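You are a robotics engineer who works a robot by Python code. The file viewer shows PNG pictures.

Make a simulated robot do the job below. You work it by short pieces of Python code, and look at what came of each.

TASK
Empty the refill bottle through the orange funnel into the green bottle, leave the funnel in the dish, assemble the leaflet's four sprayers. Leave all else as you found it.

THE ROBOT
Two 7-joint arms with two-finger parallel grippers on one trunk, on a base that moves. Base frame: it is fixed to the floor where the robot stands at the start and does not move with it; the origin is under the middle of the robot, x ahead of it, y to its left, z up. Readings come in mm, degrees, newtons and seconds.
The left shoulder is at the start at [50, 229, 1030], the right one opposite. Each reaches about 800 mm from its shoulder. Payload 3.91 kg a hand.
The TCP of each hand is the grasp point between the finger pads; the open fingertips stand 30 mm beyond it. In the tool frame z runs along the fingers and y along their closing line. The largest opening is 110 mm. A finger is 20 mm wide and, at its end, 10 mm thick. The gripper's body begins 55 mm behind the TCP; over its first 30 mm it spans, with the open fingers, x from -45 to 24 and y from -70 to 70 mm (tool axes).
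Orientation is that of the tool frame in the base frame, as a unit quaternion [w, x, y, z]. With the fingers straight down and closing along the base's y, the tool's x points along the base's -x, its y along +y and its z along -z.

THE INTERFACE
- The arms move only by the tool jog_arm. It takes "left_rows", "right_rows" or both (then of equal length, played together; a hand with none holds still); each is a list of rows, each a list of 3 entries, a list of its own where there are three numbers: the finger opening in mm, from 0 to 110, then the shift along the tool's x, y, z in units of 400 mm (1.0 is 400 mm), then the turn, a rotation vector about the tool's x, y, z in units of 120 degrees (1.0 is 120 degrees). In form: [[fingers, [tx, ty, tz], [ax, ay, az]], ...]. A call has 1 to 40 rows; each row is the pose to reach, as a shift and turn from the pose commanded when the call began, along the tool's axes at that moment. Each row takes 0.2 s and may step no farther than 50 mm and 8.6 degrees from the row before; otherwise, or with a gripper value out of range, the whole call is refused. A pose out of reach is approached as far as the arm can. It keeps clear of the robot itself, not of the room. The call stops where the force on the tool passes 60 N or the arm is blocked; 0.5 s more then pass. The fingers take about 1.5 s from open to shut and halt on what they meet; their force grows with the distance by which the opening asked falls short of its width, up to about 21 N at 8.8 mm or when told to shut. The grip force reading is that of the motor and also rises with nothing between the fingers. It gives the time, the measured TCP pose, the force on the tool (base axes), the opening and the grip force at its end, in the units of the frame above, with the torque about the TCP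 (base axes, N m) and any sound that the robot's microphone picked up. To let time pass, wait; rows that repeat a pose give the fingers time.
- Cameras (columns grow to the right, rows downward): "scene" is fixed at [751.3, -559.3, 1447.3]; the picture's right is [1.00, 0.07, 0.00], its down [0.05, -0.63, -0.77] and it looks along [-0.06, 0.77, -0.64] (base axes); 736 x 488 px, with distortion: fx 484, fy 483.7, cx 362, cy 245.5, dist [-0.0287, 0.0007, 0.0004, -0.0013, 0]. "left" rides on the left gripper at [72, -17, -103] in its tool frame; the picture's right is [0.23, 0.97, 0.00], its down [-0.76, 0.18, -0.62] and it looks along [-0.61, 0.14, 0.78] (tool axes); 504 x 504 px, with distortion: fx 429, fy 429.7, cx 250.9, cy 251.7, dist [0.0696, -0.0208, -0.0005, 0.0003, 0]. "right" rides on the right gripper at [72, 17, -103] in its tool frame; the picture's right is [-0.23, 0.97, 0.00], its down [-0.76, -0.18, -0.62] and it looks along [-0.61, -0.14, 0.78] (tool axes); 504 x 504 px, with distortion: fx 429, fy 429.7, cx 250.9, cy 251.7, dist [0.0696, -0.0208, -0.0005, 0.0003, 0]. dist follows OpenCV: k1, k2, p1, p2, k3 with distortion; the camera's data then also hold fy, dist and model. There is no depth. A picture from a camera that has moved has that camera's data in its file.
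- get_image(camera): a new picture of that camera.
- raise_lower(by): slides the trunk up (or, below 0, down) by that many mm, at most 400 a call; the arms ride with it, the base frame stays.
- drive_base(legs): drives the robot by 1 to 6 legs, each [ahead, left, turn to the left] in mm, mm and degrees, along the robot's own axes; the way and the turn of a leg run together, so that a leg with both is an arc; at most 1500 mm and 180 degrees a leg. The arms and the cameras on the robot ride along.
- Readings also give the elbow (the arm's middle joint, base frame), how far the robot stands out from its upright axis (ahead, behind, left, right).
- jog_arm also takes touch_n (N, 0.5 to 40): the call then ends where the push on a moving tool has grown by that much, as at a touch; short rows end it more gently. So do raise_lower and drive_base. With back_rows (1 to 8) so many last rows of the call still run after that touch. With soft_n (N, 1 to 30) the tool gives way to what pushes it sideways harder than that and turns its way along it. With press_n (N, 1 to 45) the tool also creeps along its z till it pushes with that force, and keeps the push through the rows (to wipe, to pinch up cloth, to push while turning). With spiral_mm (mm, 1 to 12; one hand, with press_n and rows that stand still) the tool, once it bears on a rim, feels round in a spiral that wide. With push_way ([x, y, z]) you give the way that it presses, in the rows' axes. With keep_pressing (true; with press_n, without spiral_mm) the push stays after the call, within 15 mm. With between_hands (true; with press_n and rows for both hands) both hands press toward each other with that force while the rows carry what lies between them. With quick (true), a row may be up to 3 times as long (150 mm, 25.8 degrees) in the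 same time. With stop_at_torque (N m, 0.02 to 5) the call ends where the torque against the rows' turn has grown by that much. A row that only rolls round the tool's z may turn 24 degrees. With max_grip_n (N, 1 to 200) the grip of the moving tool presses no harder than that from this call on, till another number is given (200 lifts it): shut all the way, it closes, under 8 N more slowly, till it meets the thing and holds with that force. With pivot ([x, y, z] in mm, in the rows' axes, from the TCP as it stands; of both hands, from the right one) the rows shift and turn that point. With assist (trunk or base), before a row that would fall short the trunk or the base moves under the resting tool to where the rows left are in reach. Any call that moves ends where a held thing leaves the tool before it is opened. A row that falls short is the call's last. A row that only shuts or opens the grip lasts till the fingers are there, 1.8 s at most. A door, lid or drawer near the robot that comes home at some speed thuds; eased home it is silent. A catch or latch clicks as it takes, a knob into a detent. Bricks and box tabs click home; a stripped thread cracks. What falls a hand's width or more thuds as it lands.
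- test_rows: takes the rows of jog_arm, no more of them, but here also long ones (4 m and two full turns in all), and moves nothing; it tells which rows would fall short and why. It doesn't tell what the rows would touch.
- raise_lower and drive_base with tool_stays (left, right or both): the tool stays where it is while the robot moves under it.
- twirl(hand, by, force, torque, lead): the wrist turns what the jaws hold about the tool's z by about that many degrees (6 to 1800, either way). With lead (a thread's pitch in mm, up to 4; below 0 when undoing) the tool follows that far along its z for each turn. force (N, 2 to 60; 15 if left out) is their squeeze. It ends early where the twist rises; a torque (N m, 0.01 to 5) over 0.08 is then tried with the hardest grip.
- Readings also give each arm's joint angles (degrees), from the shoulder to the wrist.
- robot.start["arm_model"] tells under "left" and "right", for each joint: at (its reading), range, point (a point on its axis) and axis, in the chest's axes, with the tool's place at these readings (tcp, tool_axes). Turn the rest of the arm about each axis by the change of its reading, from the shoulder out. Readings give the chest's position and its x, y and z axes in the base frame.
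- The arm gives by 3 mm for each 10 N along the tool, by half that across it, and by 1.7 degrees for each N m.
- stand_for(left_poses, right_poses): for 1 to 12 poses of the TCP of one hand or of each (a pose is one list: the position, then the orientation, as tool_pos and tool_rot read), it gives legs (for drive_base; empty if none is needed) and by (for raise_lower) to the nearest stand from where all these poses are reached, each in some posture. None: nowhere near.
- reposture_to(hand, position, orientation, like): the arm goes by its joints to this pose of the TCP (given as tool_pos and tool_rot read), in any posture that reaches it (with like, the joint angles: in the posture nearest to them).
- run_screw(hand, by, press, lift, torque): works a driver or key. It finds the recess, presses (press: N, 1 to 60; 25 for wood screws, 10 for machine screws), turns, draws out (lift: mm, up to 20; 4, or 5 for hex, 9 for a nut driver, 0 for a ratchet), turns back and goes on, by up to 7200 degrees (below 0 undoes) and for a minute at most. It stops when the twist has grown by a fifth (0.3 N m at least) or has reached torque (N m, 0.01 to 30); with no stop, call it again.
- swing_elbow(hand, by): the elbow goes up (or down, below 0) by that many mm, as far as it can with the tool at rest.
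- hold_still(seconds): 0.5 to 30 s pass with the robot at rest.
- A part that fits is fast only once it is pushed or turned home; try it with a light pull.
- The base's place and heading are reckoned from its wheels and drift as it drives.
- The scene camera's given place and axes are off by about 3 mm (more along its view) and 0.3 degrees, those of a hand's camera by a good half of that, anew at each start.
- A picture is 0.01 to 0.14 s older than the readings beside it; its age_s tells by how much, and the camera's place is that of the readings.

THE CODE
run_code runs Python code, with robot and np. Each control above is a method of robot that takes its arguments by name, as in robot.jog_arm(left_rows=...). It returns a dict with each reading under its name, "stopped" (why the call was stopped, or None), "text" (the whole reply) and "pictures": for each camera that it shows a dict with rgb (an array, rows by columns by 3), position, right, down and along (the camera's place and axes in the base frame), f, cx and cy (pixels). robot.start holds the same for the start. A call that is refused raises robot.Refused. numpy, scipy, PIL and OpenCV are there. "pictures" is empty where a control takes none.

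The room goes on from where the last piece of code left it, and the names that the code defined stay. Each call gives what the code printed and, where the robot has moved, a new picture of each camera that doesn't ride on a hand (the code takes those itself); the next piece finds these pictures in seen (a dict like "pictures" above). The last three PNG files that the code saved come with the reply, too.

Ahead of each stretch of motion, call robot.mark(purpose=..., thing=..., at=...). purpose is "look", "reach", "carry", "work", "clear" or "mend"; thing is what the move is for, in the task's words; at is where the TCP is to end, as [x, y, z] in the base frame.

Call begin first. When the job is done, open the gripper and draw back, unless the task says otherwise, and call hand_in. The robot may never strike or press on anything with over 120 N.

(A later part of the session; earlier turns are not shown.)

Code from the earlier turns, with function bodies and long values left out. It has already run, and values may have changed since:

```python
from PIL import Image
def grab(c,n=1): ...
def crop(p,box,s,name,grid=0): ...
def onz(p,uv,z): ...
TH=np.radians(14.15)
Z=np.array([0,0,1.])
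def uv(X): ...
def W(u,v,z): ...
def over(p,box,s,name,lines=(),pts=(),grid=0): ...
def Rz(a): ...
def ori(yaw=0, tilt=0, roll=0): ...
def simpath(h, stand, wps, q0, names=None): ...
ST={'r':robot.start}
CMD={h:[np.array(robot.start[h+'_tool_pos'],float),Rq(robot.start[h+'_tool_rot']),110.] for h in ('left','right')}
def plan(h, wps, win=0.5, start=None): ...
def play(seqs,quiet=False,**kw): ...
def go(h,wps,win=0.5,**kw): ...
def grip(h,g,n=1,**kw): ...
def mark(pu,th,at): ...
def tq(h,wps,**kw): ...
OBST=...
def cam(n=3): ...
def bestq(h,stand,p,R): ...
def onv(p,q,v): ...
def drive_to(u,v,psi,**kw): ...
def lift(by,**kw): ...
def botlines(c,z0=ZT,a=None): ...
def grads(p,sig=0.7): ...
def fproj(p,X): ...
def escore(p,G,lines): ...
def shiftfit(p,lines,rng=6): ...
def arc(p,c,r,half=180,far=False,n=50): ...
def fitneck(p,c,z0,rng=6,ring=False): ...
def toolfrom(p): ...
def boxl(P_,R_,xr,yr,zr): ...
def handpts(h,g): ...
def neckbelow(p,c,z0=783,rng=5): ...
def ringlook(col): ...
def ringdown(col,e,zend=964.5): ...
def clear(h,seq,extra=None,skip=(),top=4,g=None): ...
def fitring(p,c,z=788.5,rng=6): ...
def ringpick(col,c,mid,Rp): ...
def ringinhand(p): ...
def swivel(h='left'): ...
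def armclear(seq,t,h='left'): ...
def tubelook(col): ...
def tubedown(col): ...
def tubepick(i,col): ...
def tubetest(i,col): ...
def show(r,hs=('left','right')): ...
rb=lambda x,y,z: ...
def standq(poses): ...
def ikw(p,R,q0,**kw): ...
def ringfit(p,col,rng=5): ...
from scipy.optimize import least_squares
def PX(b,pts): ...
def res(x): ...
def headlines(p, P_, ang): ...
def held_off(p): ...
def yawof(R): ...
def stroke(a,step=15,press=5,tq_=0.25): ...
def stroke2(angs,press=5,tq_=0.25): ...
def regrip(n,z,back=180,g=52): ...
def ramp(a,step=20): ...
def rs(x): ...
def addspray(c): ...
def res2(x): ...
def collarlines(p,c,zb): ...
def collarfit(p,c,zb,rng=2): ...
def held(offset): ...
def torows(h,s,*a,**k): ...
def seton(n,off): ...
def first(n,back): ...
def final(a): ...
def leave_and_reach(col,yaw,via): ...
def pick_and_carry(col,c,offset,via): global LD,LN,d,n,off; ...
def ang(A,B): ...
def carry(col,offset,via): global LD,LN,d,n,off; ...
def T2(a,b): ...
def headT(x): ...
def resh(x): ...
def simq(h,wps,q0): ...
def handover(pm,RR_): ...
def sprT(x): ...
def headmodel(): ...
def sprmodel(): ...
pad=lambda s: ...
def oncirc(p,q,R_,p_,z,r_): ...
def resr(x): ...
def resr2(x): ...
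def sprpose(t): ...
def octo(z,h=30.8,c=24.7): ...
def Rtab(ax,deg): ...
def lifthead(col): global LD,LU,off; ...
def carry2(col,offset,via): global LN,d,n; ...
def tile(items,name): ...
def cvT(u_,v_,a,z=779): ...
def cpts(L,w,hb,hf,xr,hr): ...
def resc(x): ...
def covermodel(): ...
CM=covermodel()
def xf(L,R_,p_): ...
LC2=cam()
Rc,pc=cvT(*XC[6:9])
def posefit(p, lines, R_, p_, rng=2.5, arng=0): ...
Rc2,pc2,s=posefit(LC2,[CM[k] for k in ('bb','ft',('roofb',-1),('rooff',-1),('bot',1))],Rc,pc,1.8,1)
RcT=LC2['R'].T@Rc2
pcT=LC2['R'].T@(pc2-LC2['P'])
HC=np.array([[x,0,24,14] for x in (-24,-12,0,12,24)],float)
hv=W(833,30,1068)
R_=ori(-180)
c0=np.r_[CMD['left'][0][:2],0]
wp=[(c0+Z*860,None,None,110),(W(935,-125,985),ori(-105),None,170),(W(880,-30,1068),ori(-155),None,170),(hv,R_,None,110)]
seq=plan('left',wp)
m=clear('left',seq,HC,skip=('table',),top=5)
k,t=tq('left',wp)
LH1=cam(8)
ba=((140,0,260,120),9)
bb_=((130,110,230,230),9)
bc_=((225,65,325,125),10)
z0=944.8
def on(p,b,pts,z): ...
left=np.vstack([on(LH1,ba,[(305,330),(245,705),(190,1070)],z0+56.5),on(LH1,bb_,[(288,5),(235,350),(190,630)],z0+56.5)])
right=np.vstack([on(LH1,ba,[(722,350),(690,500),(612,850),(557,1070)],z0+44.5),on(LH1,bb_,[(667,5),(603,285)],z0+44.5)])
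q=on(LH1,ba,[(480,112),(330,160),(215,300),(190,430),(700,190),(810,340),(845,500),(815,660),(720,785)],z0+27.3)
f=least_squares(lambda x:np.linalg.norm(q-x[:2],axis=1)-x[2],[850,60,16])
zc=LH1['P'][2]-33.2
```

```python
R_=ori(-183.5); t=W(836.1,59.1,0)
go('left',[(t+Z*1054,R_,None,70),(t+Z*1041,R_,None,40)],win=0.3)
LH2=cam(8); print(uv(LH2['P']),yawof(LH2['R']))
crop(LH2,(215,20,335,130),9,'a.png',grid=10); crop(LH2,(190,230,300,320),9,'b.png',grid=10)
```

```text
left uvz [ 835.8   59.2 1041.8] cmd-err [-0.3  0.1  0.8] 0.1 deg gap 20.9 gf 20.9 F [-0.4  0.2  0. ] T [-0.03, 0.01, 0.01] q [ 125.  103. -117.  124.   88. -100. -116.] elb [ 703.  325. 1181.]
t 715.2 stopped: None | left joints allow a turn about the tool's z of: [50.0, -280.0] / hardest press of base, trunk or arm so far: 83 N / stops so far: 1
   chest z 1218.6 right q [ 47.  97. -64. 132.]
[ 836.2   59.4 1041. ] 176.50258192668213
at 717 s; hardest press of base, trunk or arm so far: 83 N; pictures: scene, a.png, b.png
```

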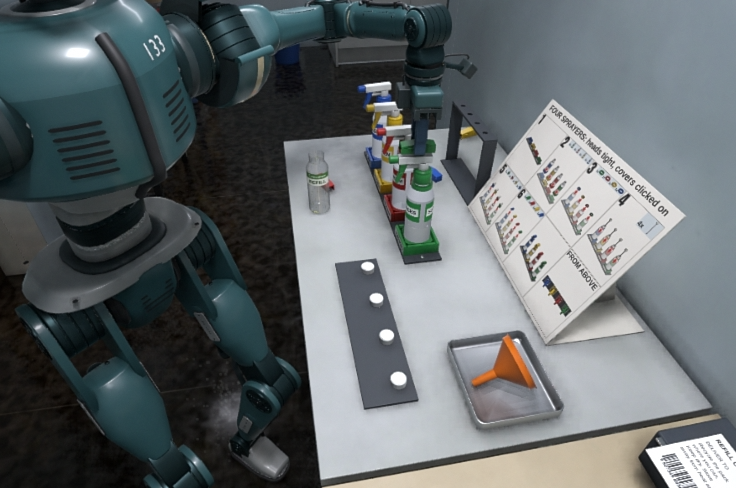

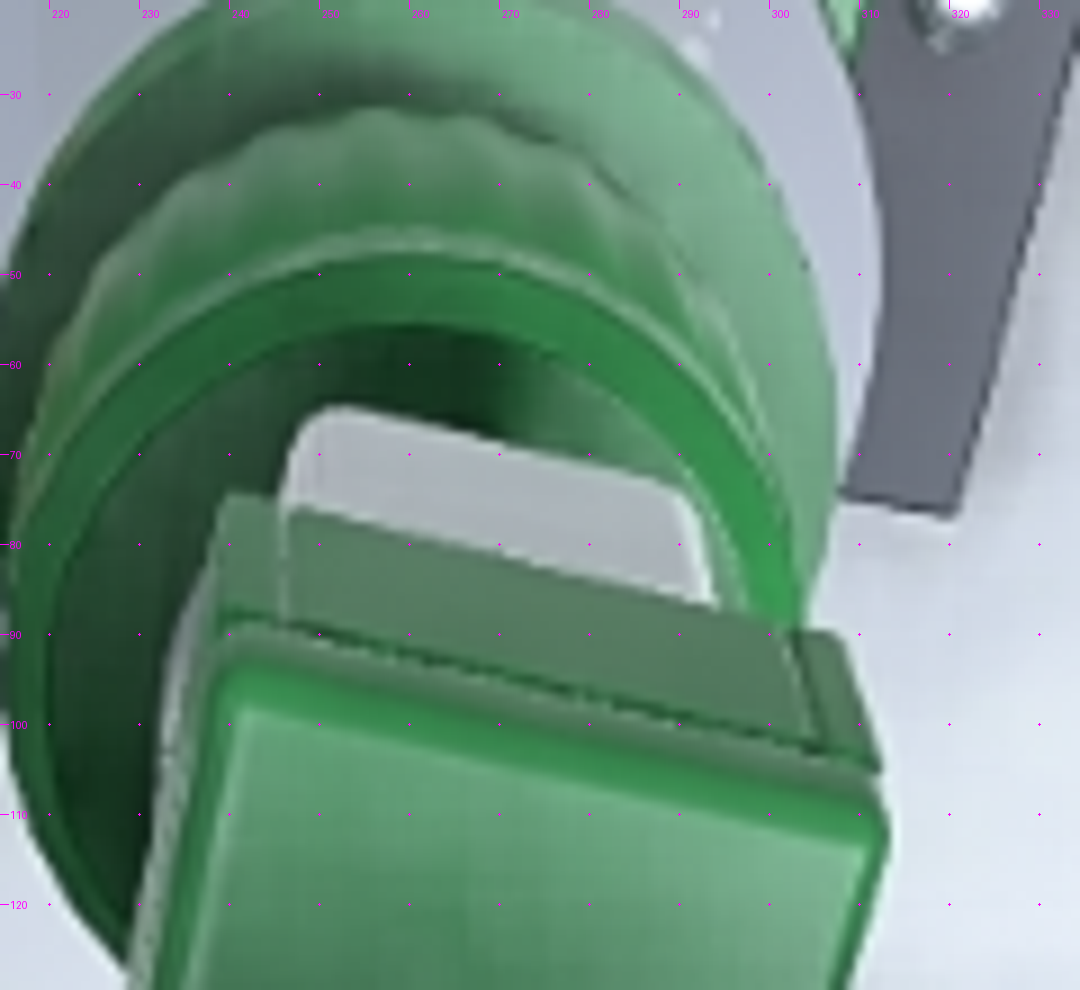

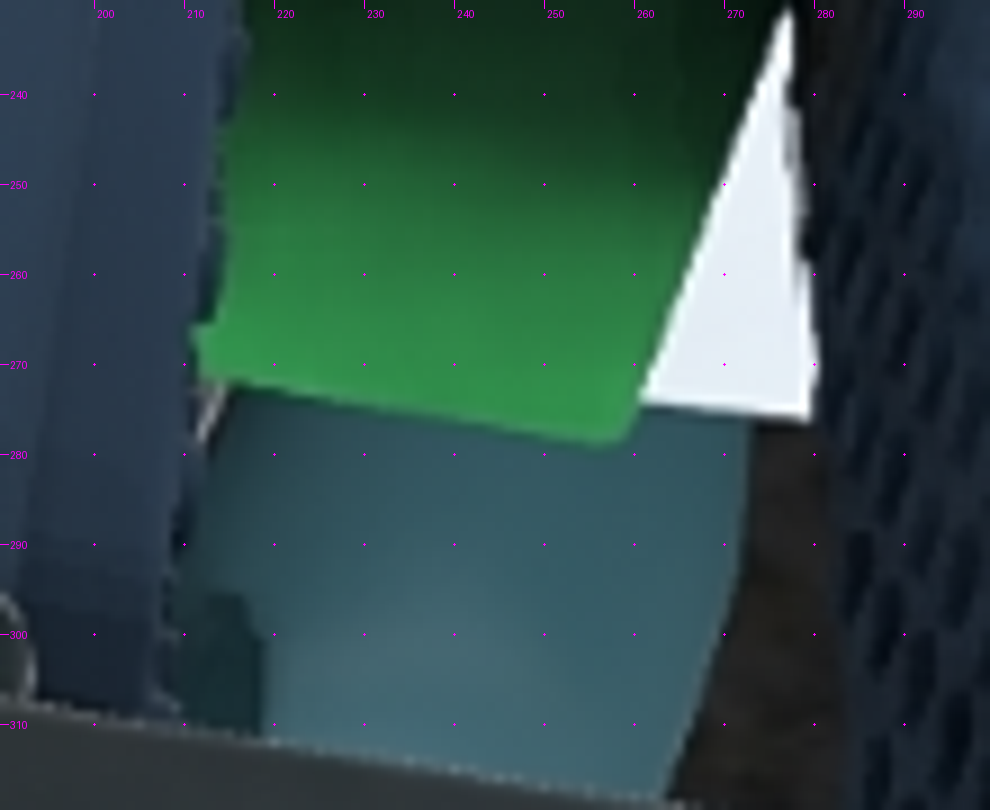

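```python
b2=((215,20,335,130),9)
def intool(p,b,pts,dz): return np.array([p['R'].T@(onz(p,q,p['P'][2]-dz)-p['P']) for q in PX(b,pts)])[:,:2].round(2).tolist()
for z0 in (942.5,944.8):
    dz=LH2['P'][2]-z0
    print(z0,'back bottom',intool(LH2,b2,[(350,403),(500,440),(660,480)],dz-44),'sides',intool(LH2,b2,[(283,470)],dz-45),intool(LH2,b2,[(712,595)],dz-55))
    q=np.array(intool(LH2,b2,[(400,324),(250,358),(120,470),(55,600),(50,720),(550,350),(660,440),(735,560)],dz-27.3)); f=least_squares(lambda x:np.linalg.norm(q-x[:2],axis=1)-x[2],[13,0,16]); print('  collar',f.x.round(2))
print('cover',intool(LH2,b2,[(226,491),(836,633)],33.2),'seams',intool(LH2,b2,[(281,506),(781,624)],33.2))
```

```text
942.5 back bottom [[29.58, -6.03], [29.59, -0.14], [29.57, 6.22]] sides [[26.95, -8.03]] [[29.11, 7.58]]
  collar [13.5  0.1 15.6]
944.8 back bottom [[30.19, -6.18], [30.2, -0.38], [30.18, 5.89]] sides [[27.61, -8.16]] [[29.78, 7.19]]
  collar [14.3 -0.1 15.4]
cover [[31.65, -10.85], [31.83, 10.33]] seams [[31.6, -8.97], [31.7, 8.42]]
at 717 s; hardest press of base, trunk or arm so far: 83 N; pictures: none, as the robot has not moved
```

```python
t=np.r_[(CMD['left'][0]+CMD['left'][1]@np.array([.7,0,0]))[:2],0]
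mark('work','green cover',t+Z*1022)
r=go('left',[(t+Z*1012,None,None,14)],win=0.1,touch_n=12)
print([k for k in r if 'sound' in k.lower() or 'hear' in k.lower()], r['text'][-350:])
LH3=cam(4); crop(LH3,(150,0,370,330),3,'a.png'); S=grab('scene',8); crop(S,(375,130,450,200),12,'b.png')
```

```text
left uvz [ 836.1   58.5 1022.3] cmd-err [-0.7 -0.6 10.3] 0.2 deg gap 20.9 gf 20.3 F [-0.3  0.6  4.3] T [0.02, -0.02, -0.01] q [ 122.  103. -119.  124.   86.  -96. -116.] elb [ 703.  328. 1180.]
t 719.3 stopped: stopped in row 11 (left hand): the force on the tool changed by as much as was asked; the commanded pose now lies on the row's line, as far along as the tool got | left joints allow a turn about the tool's z of: [50.0, -280.0] / heard: snap / hardest press of base, trunk or arm so far: 83 N / stops so far: 1 / stopped in row 11 (left hand): the force on the tool changed by as much as was asked; the commanded pose now lies on the row's line, as far along as the tool got
   chest z 1218.5 right q [ 47.  97. -64. 132.]
['heard'] 322.4, 29.4, 1218.5]
chest axes: [[0.8655, -0.5009, 0.0004], [0.5009, 0.8655, 0.0005], [-0.0006, -0.0002, 1.0]]
heard: snap
hardest press of base, trunk or arm so far: 83 N
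stops so far: 1
stopped in row 11 (left hand): the force on the tool changed by as much as was asked; the commanded pose now lies on the row's line, as far along as the tool got
at 721 s; hardest press of base, trunk or arm so far: 83 N; pictures: scene, a.png, b.png
```

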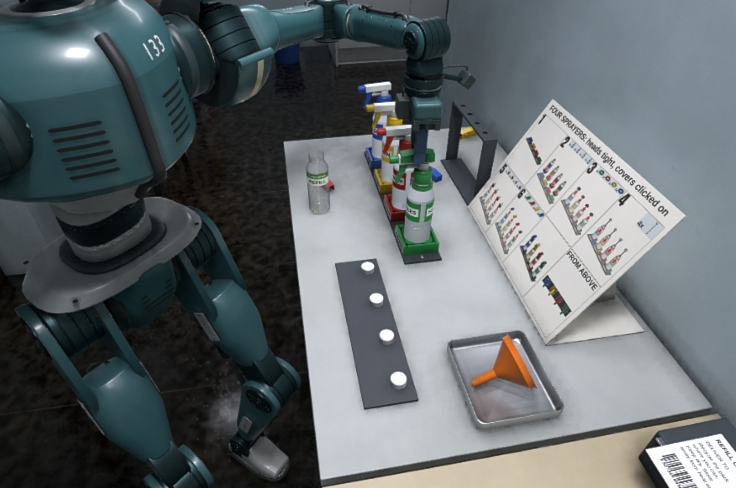

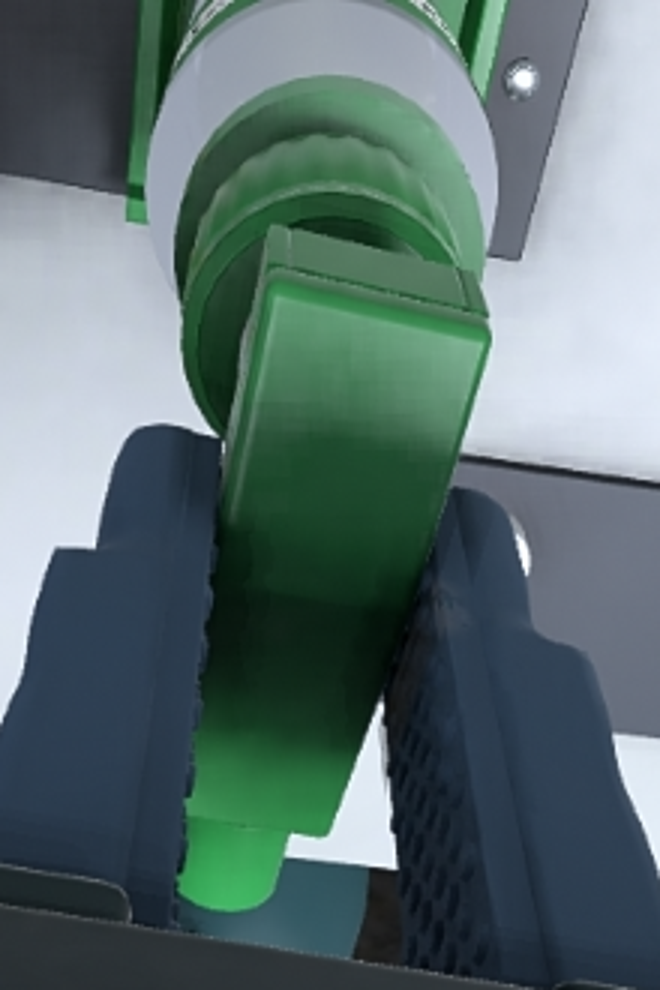

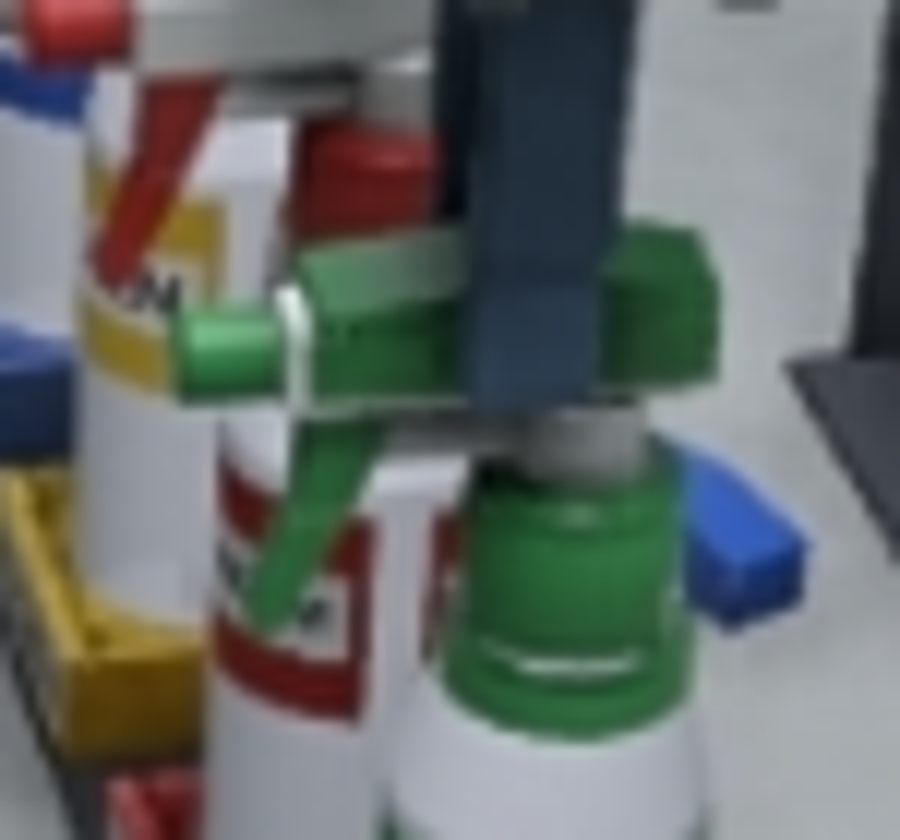

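```python
def pulltest(ref):
    global LP
    p0=CMD['left'][0].copy()
    go('left',[(p0+Z*6,None,None,20)],win=0.1)
    LP=cam(4); Image.fromarray(np.hstack([ref['rgb'][0:330,150:370],LP['rgb'][0:330,150:370]])).resize((1320,990),Image.BICUBIC).save('a.png')
    print('rose',(LP['P']-ref['P']).round(1)); return p0
p0=pulltest(LH3)
```

```text
left uvz [ 837.2   59.  1026.3] cmd-err [ 1.2  0.5 -2. ] 0.1 deg gap 20.9 gf 20.7 F [ 0.8 -0.1 -2.3] T [0.0, 0.0, 0.0] q [ 122.  103. -118.  124.   86.  -97. -116.] elb [ 704.  325. 1181.]
t 725.4 stopped: None | left joints allow a turn about the tool's z of: [50.0, -280.0] / hardest press of base, trunk or arm so far: 83 N / stops so far: 1
   chest z 1218.6 right q [ 47.  97. -64. 132.]
rose [0.3 0.3 4.7]
at 726 s; hardest press of base, trunk or arm so far: 83 N; pictures: scene, a.png
```

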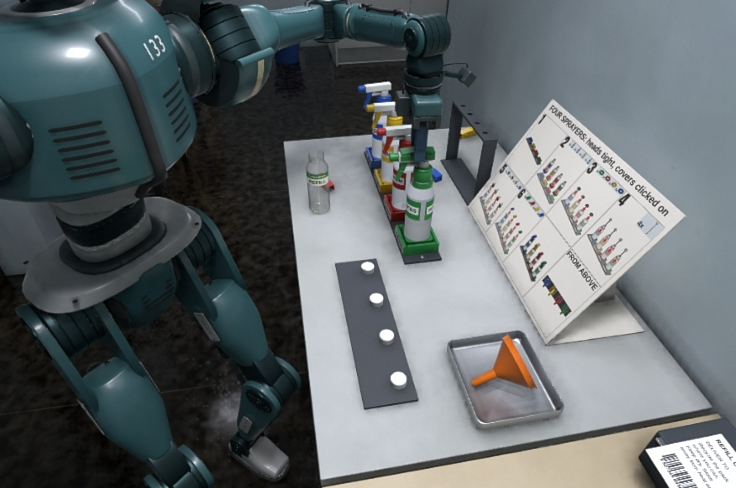

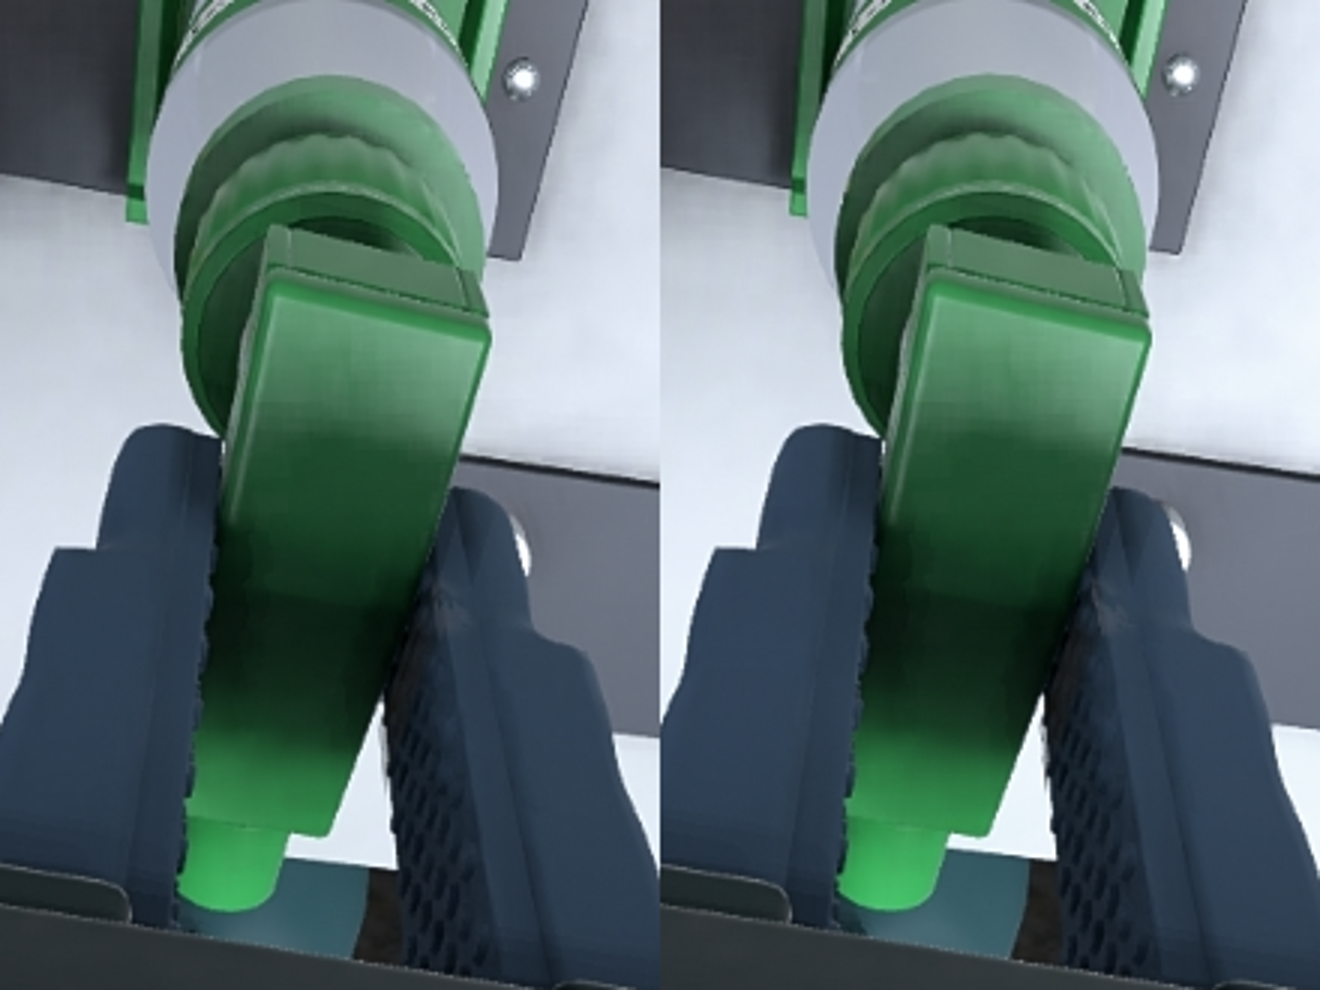

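```python
def setback(p0,col,g=36):
    go('left',[(p0+Z*.8,None,None,16)],win=0.1,quiet=True)
    mark('clear',col+' cover',p0+Z*60); grip('left',g)
setback(p0,'green')
go('left',[(p0+Z*62,None,None,140)],win=0.3)
OBST['greenH']=OBST['greenH'][:2]+(868,46,76,1012)
q0=np.array(ST['r']['left_joint angles'])
for st in [(322,440,-45,1218),(322,400,-45,1218)]:
    print(st)
    simpath('left',st,[(W(836,st[1]+110,1084),ori(-183)),(W(1000,535,1000),ori(15,25,180)),(W(1124,532,806),ori(19.5,35,180)),(W(950,480,1080),ori(10,35,180)),(W(824,298,1060),ori(0,35,180)),(W(824,298,1016),ori(0,35,180)),(W(940,330,1080),ori(-68)),(W(958,328,812),ori(-68)),(W(940,330,1080),ori(-68)),(W(830,419,1022),ori(6)),(W(700,380,1060),ori(-40)),(W(669,326,812),ori(-68)),(W(700,300,1060),ori(-110)),(W(832,180,1022),ori(-180))],q0,['start','via','ycov','via','yhead','yhead','via','bcov','up','bhead','via','rcov','via','rhead'])
```

```text
left uvz [ 836.8   59.  1022.6] cmd-err [ 0.8  0.5 -0.5] 0.1 deg gap 35.9 gf 0.1 F [ 1.  -0.6 -0.6] T [-0.01, 0.02, 0.0] q [ 122.  103. -118.  124.   86.  -96. -116.] elb [ 702.  327. 1181.]
t 730.6 stopped: None | left joints allow a turn about the tool's z of: [50.0, -280.0] / hardest press of base, trunk or arm so far: 83 N / stops so far: 1
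   chest z 1218.6 right q [ 47.  97. -64. 132.]
left uvz [ 837.6   59.1 1083.6] cmd-err [ 1.5  0.7 -0.7] 0.0 deg gap 35.9 gf 0.1 F [-0.3  0.4  0.4] T [-0.07, 0.02, 0.01] q [ 124.  100. -109.  123.   93. -106. -115.] elb [ 711.  317. 1190.]
t 731.9 stopped: None | left joints allow a turn about the tool's z of: [50.0, -280.0] / hardest press of base, trunk or arm so far: 83 N / stops so far: 1
   chest z 1218.6 right q [ 47.  97. -64. 132.]
(322, 440, -45, 1218)
  start err 0 worst 0 [ 105.  102.  -92.  124.   95. -103. -115.] elb [ 708.  813. 1206.] wr [ 836.  550. 1274.]
  via err 0 worst 0 [  75.   88.  -83.  104.   63.  -77. -100.] elb [ 759.  764. 1212.] wr [ 922.  514. 1172.]
  ycov err 0 worst 0 [ 53.  57. -81.  51.  48. -47. -98.] elb [ 802.  638. 1110.] wr [1021.  496.  962.]
  via err 0 worst 0 [ 72.  85. -68. 120.  56. -93. -93.] elb [ 769.  752. 1211.] wr [ 843.  461. 1236.]
  yhead err 0 worst 0 [ 105.   49. -108.  122.   64.  -95.  -63.] elb [ 826.  572. 1269.] wr [ 715.  298. 1216.]
  yhead err 0 worst 0 [  99.   48. -110.  121.   58.  -93.  -60.] elb [ 829.  566. 1246.] wr [ 715.  298. 1172.]
  via err 0 worst 0 [ 103.   56. -100.   82.   97.  -92.    3.] elb [ 825.  607. 1259.] wr [ 940.  330. 1270.]
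  bcov err 0 worst 0 [ 64.  45. -87.  62.  81. -68.  -5.] elb [ 813.  565. 1118.] wr [ 958.  328. 1002.]
  up err 0 worst 0 [100.  56. -95.  82.  95. -94.   3.] elb [ 826.  607. 1249.] wr [ 940.  330. 1270.]
  bhead err 0 worst 0 [ 93.  78. -94. 119.  90. -88.  92.] elb [ 791.  717. 1220.] wr [ 830.  419. 1212.]
  via err 0 worst 0 [102.  65. -95. 137.  97. -90.  76.] elb [ 815.  658. 1246.] wr [ 700.  380. 1250.]
  rcov err 0 worst 0 [ 58.  46. -97. 116.  56. -74.  53.] elb [ 804.  579. 1094.] wr [ 669.  326. 1002.]
  via err 0 worst 0 [101.  49. -96. 124.  97. -88.   9.] elb [ 827.  572. 1258.] wr [ 700.  300. 1250.]
  rhead err 0 worst 0 [ 94.  32. -98.  79.  94. -85. -89.] elb [ 817.  479. 1235.] wr [ 832.  180. 1212.]
(322, 400, -45, 1218)
  start err 0 worst 0 [ 105.  102.  -92.  124.   95. -103. -115.] elb [ 708.  773. 1206.] wr [ 836.  510. 1274.]
  via err 0 worst 0 [  72.   94.  -82.  104.   64.  -73. -104.] elb [ 738.  747. 1221.] wr [ 922.  514. 1172.]
  ycov err 0 worst 0 [  51.   62.  -81.   53.   50.  -44. -100.] elb [ 797.  622. 1117.] wr [1021.  496.  962.]
  via err 0 worst 0 [ 62.  94. -60. 122.  58. -88. -96.] elb [ 741.  744. 1228.] wr [ 843.  461. 1236.]
  yhead err 0 worst 0 [ 101.   57. -103.  129.   61.  -99.  -65.] elb [ 824.  576. 1248.] wr [ 715.  298. 1216.]
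  yhead err 0 worst 0 [  97.   56. -108.  128.   55.  -95.  -62.] elb [ 826.  570. 1235.] wr [ 715.  298. 1172.]
  via err 0 worst 0 [ 104.   63. -100.   88.   96.  -93.    2.] elb [ 818.  604. 1254.] wr [ 940.  330. 1270.]
  bcov err 0 worst 0 [ 63.  52. -87.  68.  81. -66.  -6.] elb [ 814.  561. 1125.] wr [ 958.  328. 1002.]
  up err 0 worst 0 [ 99.  63. -93.  88.  94. -95.   2.] elb [ 819.  604. 1243.] wr [ 940.  330. 1270.]
  bhead err 0 worst 0 [ 89.  86. -90. 122.  89. -89.  88.] elb [ 768.  713. 1217.] wr [ 830.  419. 1212.]
  via err 0 worst 0 [ 97.  75. -89. 142.  97. -93.  73.] elb [ 798.  664. 1231.] wr [ 700.  380. 1250.]
  rcov err 0 worst 0 [ 54.  53. -95. 122.  52. -74.  53.] elb [ 800.  579. 1097.] wr [ 669.  326. 1002.]
  via err 0 worst 0 [100.  57. -94. 131.  97. -90.   8.] elb [ 825.  574. 1249.] wr [ 700.  300. 1250.]
  rhead err 0 worst 0 [ 95.  40. -98.  88.  94. -85. -87.] elb [ 826.  480. 1235.] wr [ 832.  180. 1212.]
at 732 s; hardest press of base, trunk or arm so far: 83 N; pictures: scene
```

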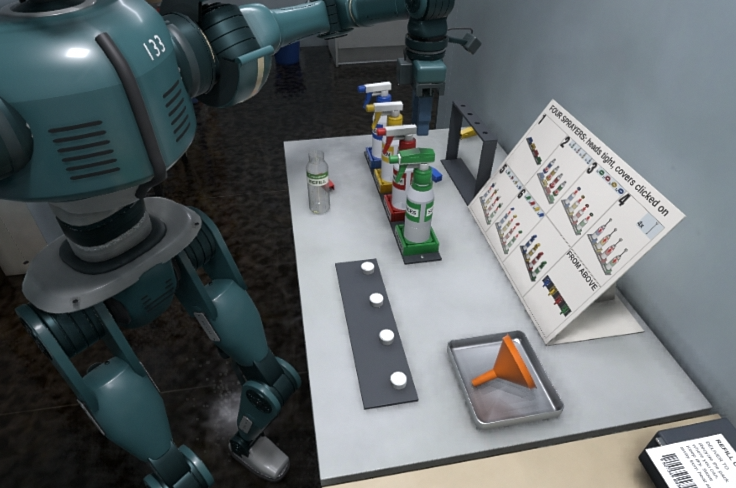

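```python
cy=W(1133.4,535.8,0); RYC=ori(19.5,35,180)
mark('reach','yellow cover',cy+Z*850)
drive_to(321,445,-44.5)
wp=[(W(1000,530,1000),ori(15,25,180),None,200),(cy+Z*790-RYC[:,2]*140,RYC,None,160),(cy+Z*790-RYC[:,2]*85,RYC,None,90)]
seq=plan('left',wp); m=clear('left',seq,top=4); m2=armclear(seq,swivel()+10); k,t=tq('left',wp); print(k,t[:300])
if 'short' not in t and m>15 and m2>20:
    play({'left':seq}); LC=cam(5); Rc,pc=cvT(1133.4,535.8,19.5)
    over(LC,(130,0,380,250),4,'b.png',xf(CM.values(),Rc,pc),grid=10)
```

```text
left uvz [ 832.7  551.7 1083.6] cmd-err [0. 0. 0.] 0.0 deg gap 35.9 gf 0.0 F [-0.1 -0.4 -0.1] T [-0.02, 0.02, 0.02] q [ 124.  100. -109.  123.   93. -106. -115.] elb [ 707.  810. 1190.]
right uvz [258.4 -27.6 966.1] cmd-err [0. 0. 0.] 0.0 deg gap 35.9 gf 0.0 F [-0.6 -0.  -0.6] T [-0.05, 0.0, 0.01] q [ 47.  97. -64. 132. -98.  75. -82.] elb [ -25.   23. 1236.]
t 736.0 stopped: None | hardest press of base, trunk or arm so far: 83 N / stops so far: 1
   chest z 1217.0 right q [ 47.  97. -64. 132.]
stand [ 315.9  442.5  -44.  1217. ] shoulder [ 511.   572.4 1217. ]
clear [('rack', (41, 10, [-19.0, 55.0, -96.0])), ('table', (52, 13, [-5.0, -24.0, 25.0])), ('blueH', (61, 9, [0.0, 0.0, -190.0])), ('blueN', (75, 10, [0.0, 0.0, -190.0]))]
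arm clear at swivel 113 (78, 'blueH', 10, 36, array([ 754.,  687., 1062.]))
14 every row is in reach
left uvz [1087.6  521.   860.2] cmd-err [0.1 1.5 0.6] 0.1 deg gap 35.9 gf 0.1 F [-0.  -0.6  0.4] T [-0.01, 0.01, 0.02] q [  84.   62. -123.   70.   56.  -49.  -82.] elb [ 811.  655. 1191.]
t 739.4 stopped: None | left joints allow a turn about the tool's z of: [90.0, -260.0] / hardest press of base, trunk or arm so far: 83 N / stops so far: 1
   chest z 1217.0 right q [ 47.  97. -64. 132.]
at 740 s; hardest press of base, trunk or arm so far: 83 N; pictures: scene, b.png
```

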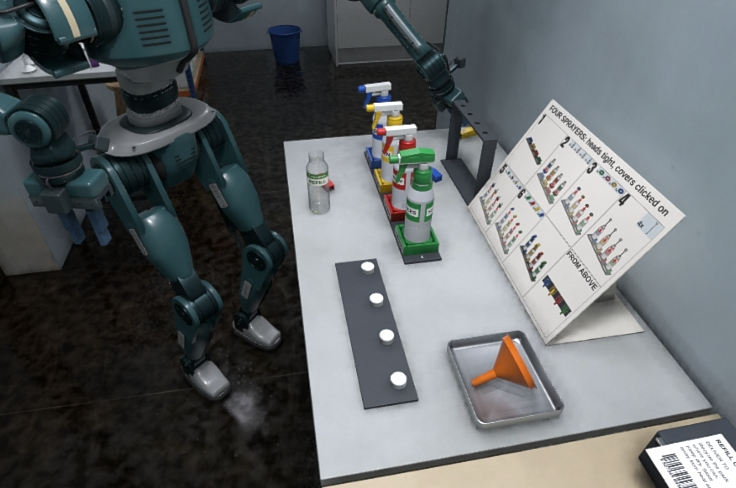

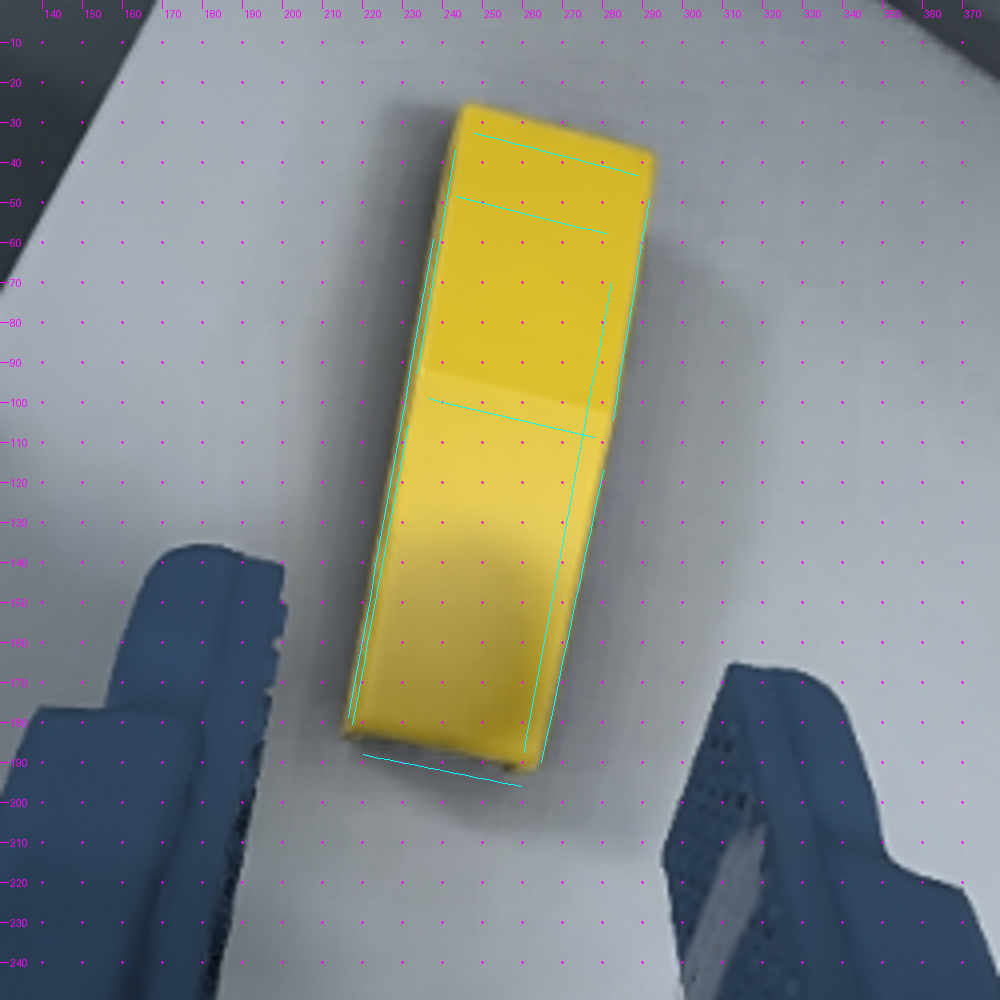

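```python
TOPE=[CM[k] for k in ('bt','r','ft',('roofb',-1),('rooff',-1),('roofb',1),('rooff',1))]
Rc,pc,s=posefit(LC,TOPE,Rc,pc+Rc[:,0]*2.8,1.5,1.5); a_=np.degrees(np.arctan2(Rc[1,0],Rc[0,0])-TH); print(uv(pc),a_,s)
over(LC,(130,0,380,250),3,'a.png',xf(CM.values(),Rc,pc))
RYC=ori(a_,35,180); tp=np.r_[(pc+Rc[:,0]*4)[:2],788.5]-RYC[:,2]*30
mark('reach','yellow cover',tp)
r=go('left',[(tp-RYC[:,2]*30,RYC,34,60),(tp-RYC[:,2]*7,RYC,34,70),(tp,RYC,34,30)],win=0.2)
grip('left',0)
LC2=cam(5); Rc2,pc2,s=posefit(LC2,[CM[k] for k in ('bt','r',('roofb',-1),('roofb',1))],Rc,pc,1.8,1)
RcT=LC2['R'].T@Rc2; pcT=LC2['R'].T@(pc2-LC2['P']); print(pcT.round(2),RcT.round(3),s)
over(LC2,(110,0,400,340),3,'b.png',xf(CM.values(),Rc2,pc2))
```

```text
[1135.9  536.8  779. ] 19.300000000000004 5.505377531475168
left uvz [1122.8  532.4  813.2] cmd-err [-0.6 -0.   0.1] 0.2 deg gap 34.5 gf 0.1 F [0.2 0.4 0.1] T [0.0, -0.03, -0.01] q [  73.   54. -120.   49.   67.  -38.  -92.] elb [ 812.  614. 1152.]
t 742.0 stopped: None | left joints allow a turn about the tool's z of: [80.0, -270.0] / hardest press of base, trunk or arm so far: 83 N / stops so far: 1
   chest z 1217.0 right q [ 47.  97. -64. 132.]
left uvz [1122.7  532.1  813.2] cmd-err [-0.7 -0.3  0.1] 0.2 deg gap 20.9 gf 20.9 F [-0.7  0.7  1.1] T [-0.01, -0.02, 0.03] q [  73.   54. -120.   49.   66.  -38.  -92.] elb [ 812.  614. 1152.]
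t 743.0 stopped: None | left joints allow a turn about the tool's z of: [80.0, -270.0] / hardest press of base, trunk or arm so far: 83 N / stops so far: 1
   chest z 1217.0 right q [ 47.  97. -64. 132.]
[-9.5  0.1 34.4] [[ 0.8  0.   0.6]
 [ 0.  -1.   0. ]
 [ 0.6 -0.  -0.8]] 5.92196047231448
at 744 s; hardest press of base, trunk or arm so far: 83 N; pictures: scene, a.png, b.png
```

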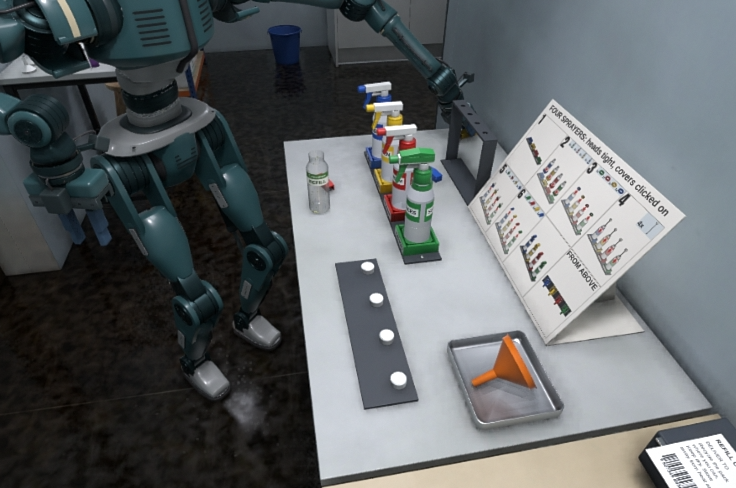

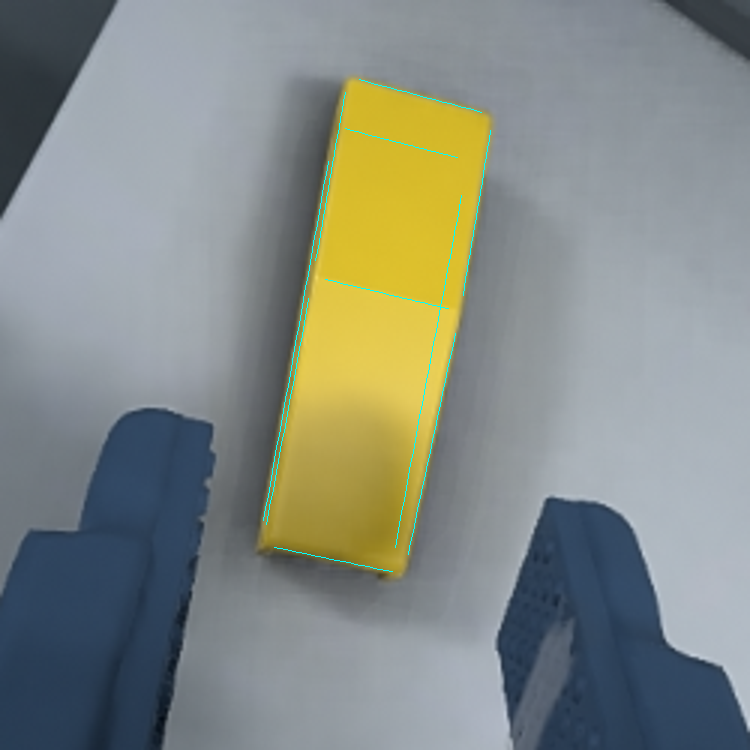

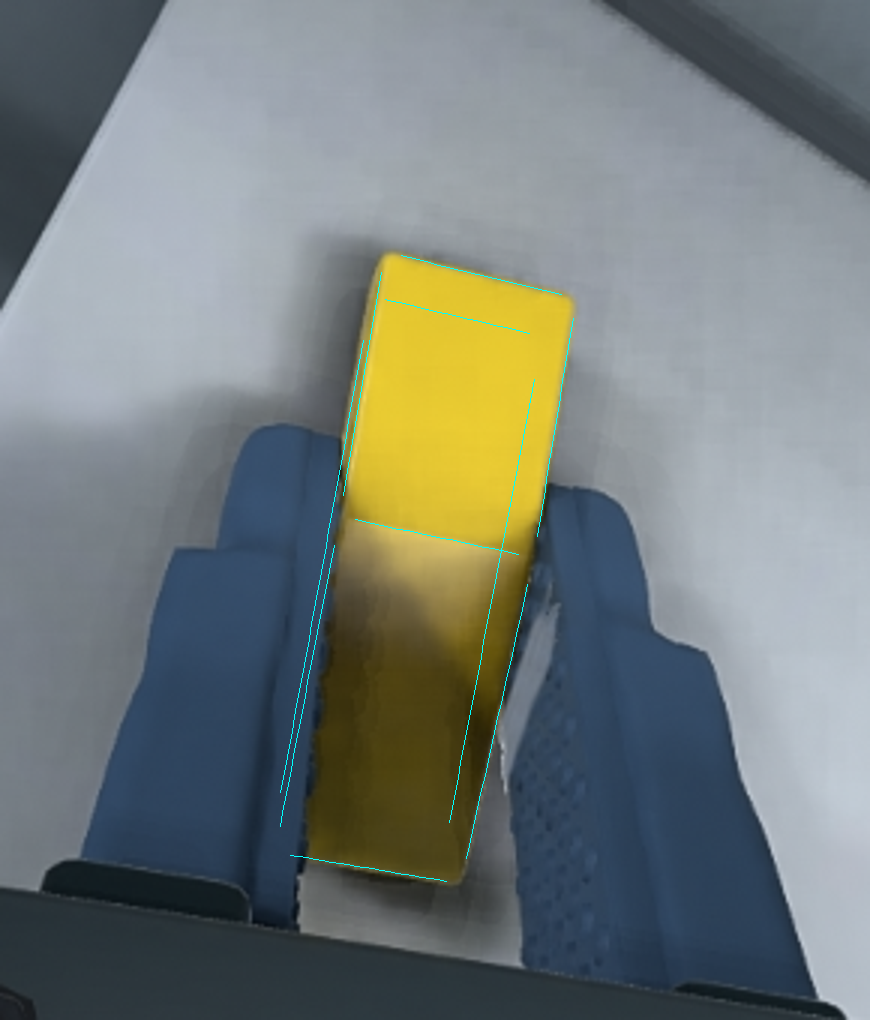

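```python
def toolfor(u_,v_,z_,a): 
    Rc_,pc_=cvT(u_,v_,a,z_); R_=Rc_@RcT.T; return pc_-R_@pcT,R_
def heldcover(): return np.array([[*(pcT+RcT@np.array([x,0,9.])),14] for x in (-24,-12,0,12,24)])
hv,R_=toolfor(835,273,1034,1)
p0,R0t,_=CMD['left']
wp=[(p0+Z*25-R0t[:,2]*10,None,None,90),(W(1040,505,930),None,None,190),(W(925,440,1088),ori(8,35,180),None,200),(hv+Z*20+W(10,50,0),R_,None,180),(hv,R_,None,100)]
seq=plan('left',wp); m=clear('left',seq,heldcover(),skip=('table',),top=5); m2=armclear(seq,swivel()+10); k,t=tq('left',wp); print(k,t[:200])
if 'short' not in t and m>15 and m2>15:
    mark('carry','yellow cover',toolfor(835,299,989,1)[0])
    play({'left':seq}); LH1=cam(8)
    over(LH1,(110,0,400,340),3,'b.png',xf(CM.values(),LH1['R']@RcT,LH1['P']+LH1['R']@pcT)+xf(headmodel()[:7],Rz(np.degrees(TH)+1),W(849.5,299,942.5)),grid=10)
```

```text
clear [('yellowH', (25, 19, [15.0, 0.0, 41.0])), ('wall', (41, 0, [15.0, 0.0, 41.0])), ('rack', (42, 5, [-19.0, 55.0, -60.0])), ('blueH', (48, 12, [-24.0, 0.0, 13.0])), ('yellowN', (61, 19, [6.0, 0.0, 34.0]))]
arm clear at swivel 62 (71, 'rack', 0, 36, array([ 806.,  626., 1140.]))
20 every row is in reach
left uvz [ 820.5  272.9 1067.8] cmd-err [-2.4  0.   0.2] 0.1 deg gap 20.9 gf 21.3 F [0.1 0.2 0.1] T [0.0, -0.02, -0.01] q [ 106.   42. -108.  115.   66.  -95.  -63.] elb [ 816.  544. 1278.]
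t 751.6 stopped: None | left joints allow a turn about the tool's z of: [110.0, -240.0] / hardest press of base, trunk or arm so far: 83 N / stops so far: 1
   chest z 1216.6 right q [ 47.  97. -64. 132.]
at 753 s; hardest press of base, trunk or arm so far: 83 N; pictures: scene, b.png
```

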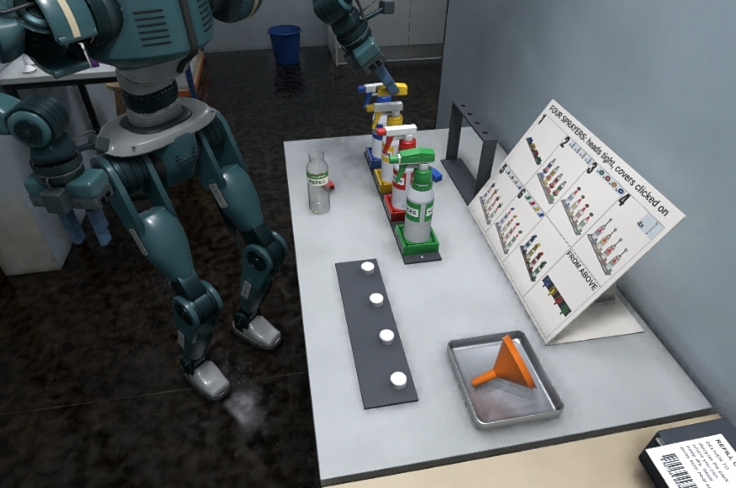

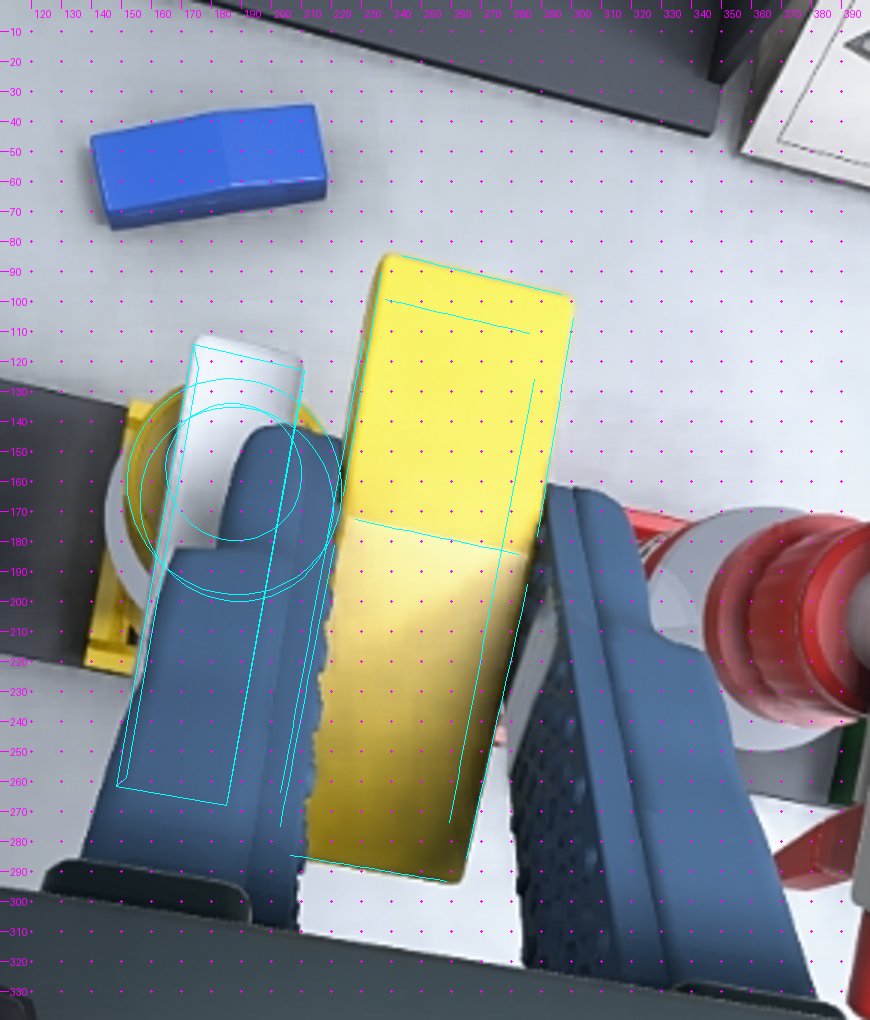

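```python
crop(LH1,(135,100,225,235),9,'a.png',grid=10); crop(LH1,(225,75,310,115),10,'c.png',grid=10)
```

```text
at 753 s; hardest press of base, trunk or arm so far: 83 N; pictures: a.png, c.png
```

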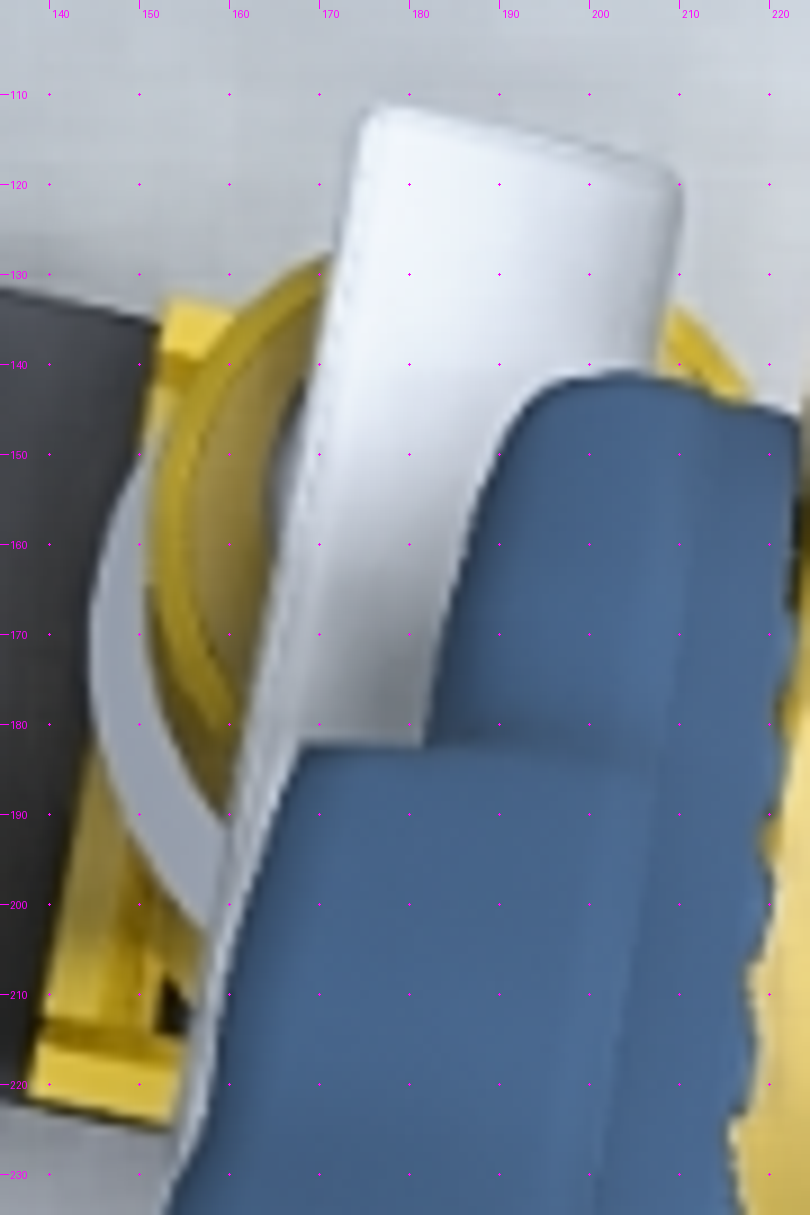

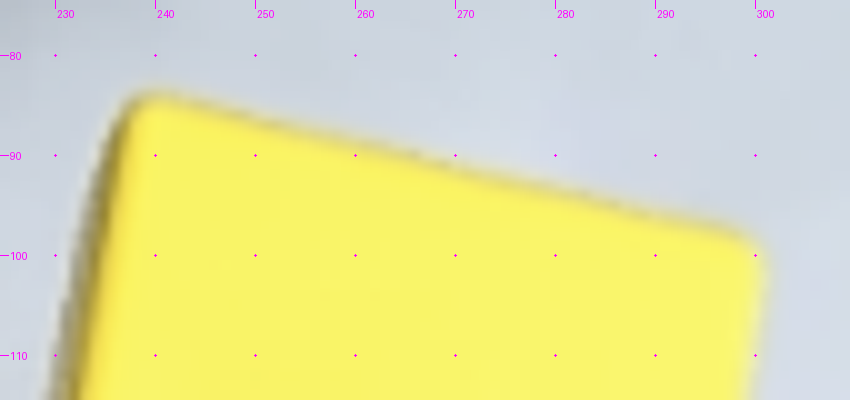

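```python
ba=((135,100,225,235),9); bc_=((225,75,310,115),10)
left=on(LH1,ba,[(356,130),(333,255),(305,400),(272,560),(243,700),(225,820),(200,935),(172,1100)],999.5); right=on(LH1,ba,[(683,205),(668,305),(656,370)],990)
k_=np.polyfit(left[:,0]-850,left[:,1],1); print('left v at 850: %.2f angle %.2f'%(k_[1],np.degrees(k_[0])),(left[:,1]-np.polyval(k_,left[:,0]-850)).round(2)); print(right.round(2).tolist())
back=on(LH1,ba,[(400,102),(520,131),(650,162)],999.5); print(back.round(2).tolist())
Rc_,pc_=LH1['R']@RcT,LH1['P']+LH1['R']@pcT; print('cover centre',uv(pc_),np.degrees(np.arctan2(Rc_[1,0],Rc_[0,0])-TH),Rc_[2])
print([ (Rc_.T@(onz(LH1,q,pc_[2]+14.7)-pc_)).round(2).tolist() for q in PX(bc_,[(200,98),(450,160),(720,228),(768,280),(750,395)])])
Rb_,pb_,s=posefit(LH1,TOPE,*cvT(960.5,329.3,-68),3,2); print('blue',uv(pb_),np.degrees(np.arctan2(Rb_[1,0],Rb_[0,0])-TH),s); BLU=(uv(pb_)[0],uv(pb_)[1],np.degrees(np.arctan2(Rb_[1,0],Rb_[0,0])-TH))
over(LH1,(120,0,380,100),4,'a.png',xf(CM.values(),Rb_,pb_)+[np.array([W(1023.5,173,953),W(1023.5,392,953)]),np.array([W(1023.5,173,779),W(1023.5,392,779)])])
print('rack base edge',[uv(onz(LH1,q,783)).round().tolist() for q in [(175,0),(346,44.5)]])
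```

```text
left v at 850: 307.36 angle -0.02 [-0.  -0.1 -0.   0.1  0.2 -0.1  0.1 -0.1]
[[866.2, 291.68], [861.19, 291.46], [857.9, 291.42]]
[[865.52, 305.56], [865.57, 299.82], [865.64, 293.53]]
cover centre [ 833.8  273.9 1033.9] 0.9943781003758672 [0. 0. 1.]
[[33.56, 8.41, 14.61], [33.52, 0.04, 14.63], [33.4, -9.17, 14.65], [32.14, -11.08, 14.66], [28.42, -11.22, 14.67]]
blue [961.9 330.5 779. ] -67.60000000000001 6.036172561285992
rack base edge [[1008.0, 344.0, 783.0], [1012.0, 183.0, 783.0]]
at 753 s; hardest press of base, trunk or arm so far: 83 N; pictures: a.png
```

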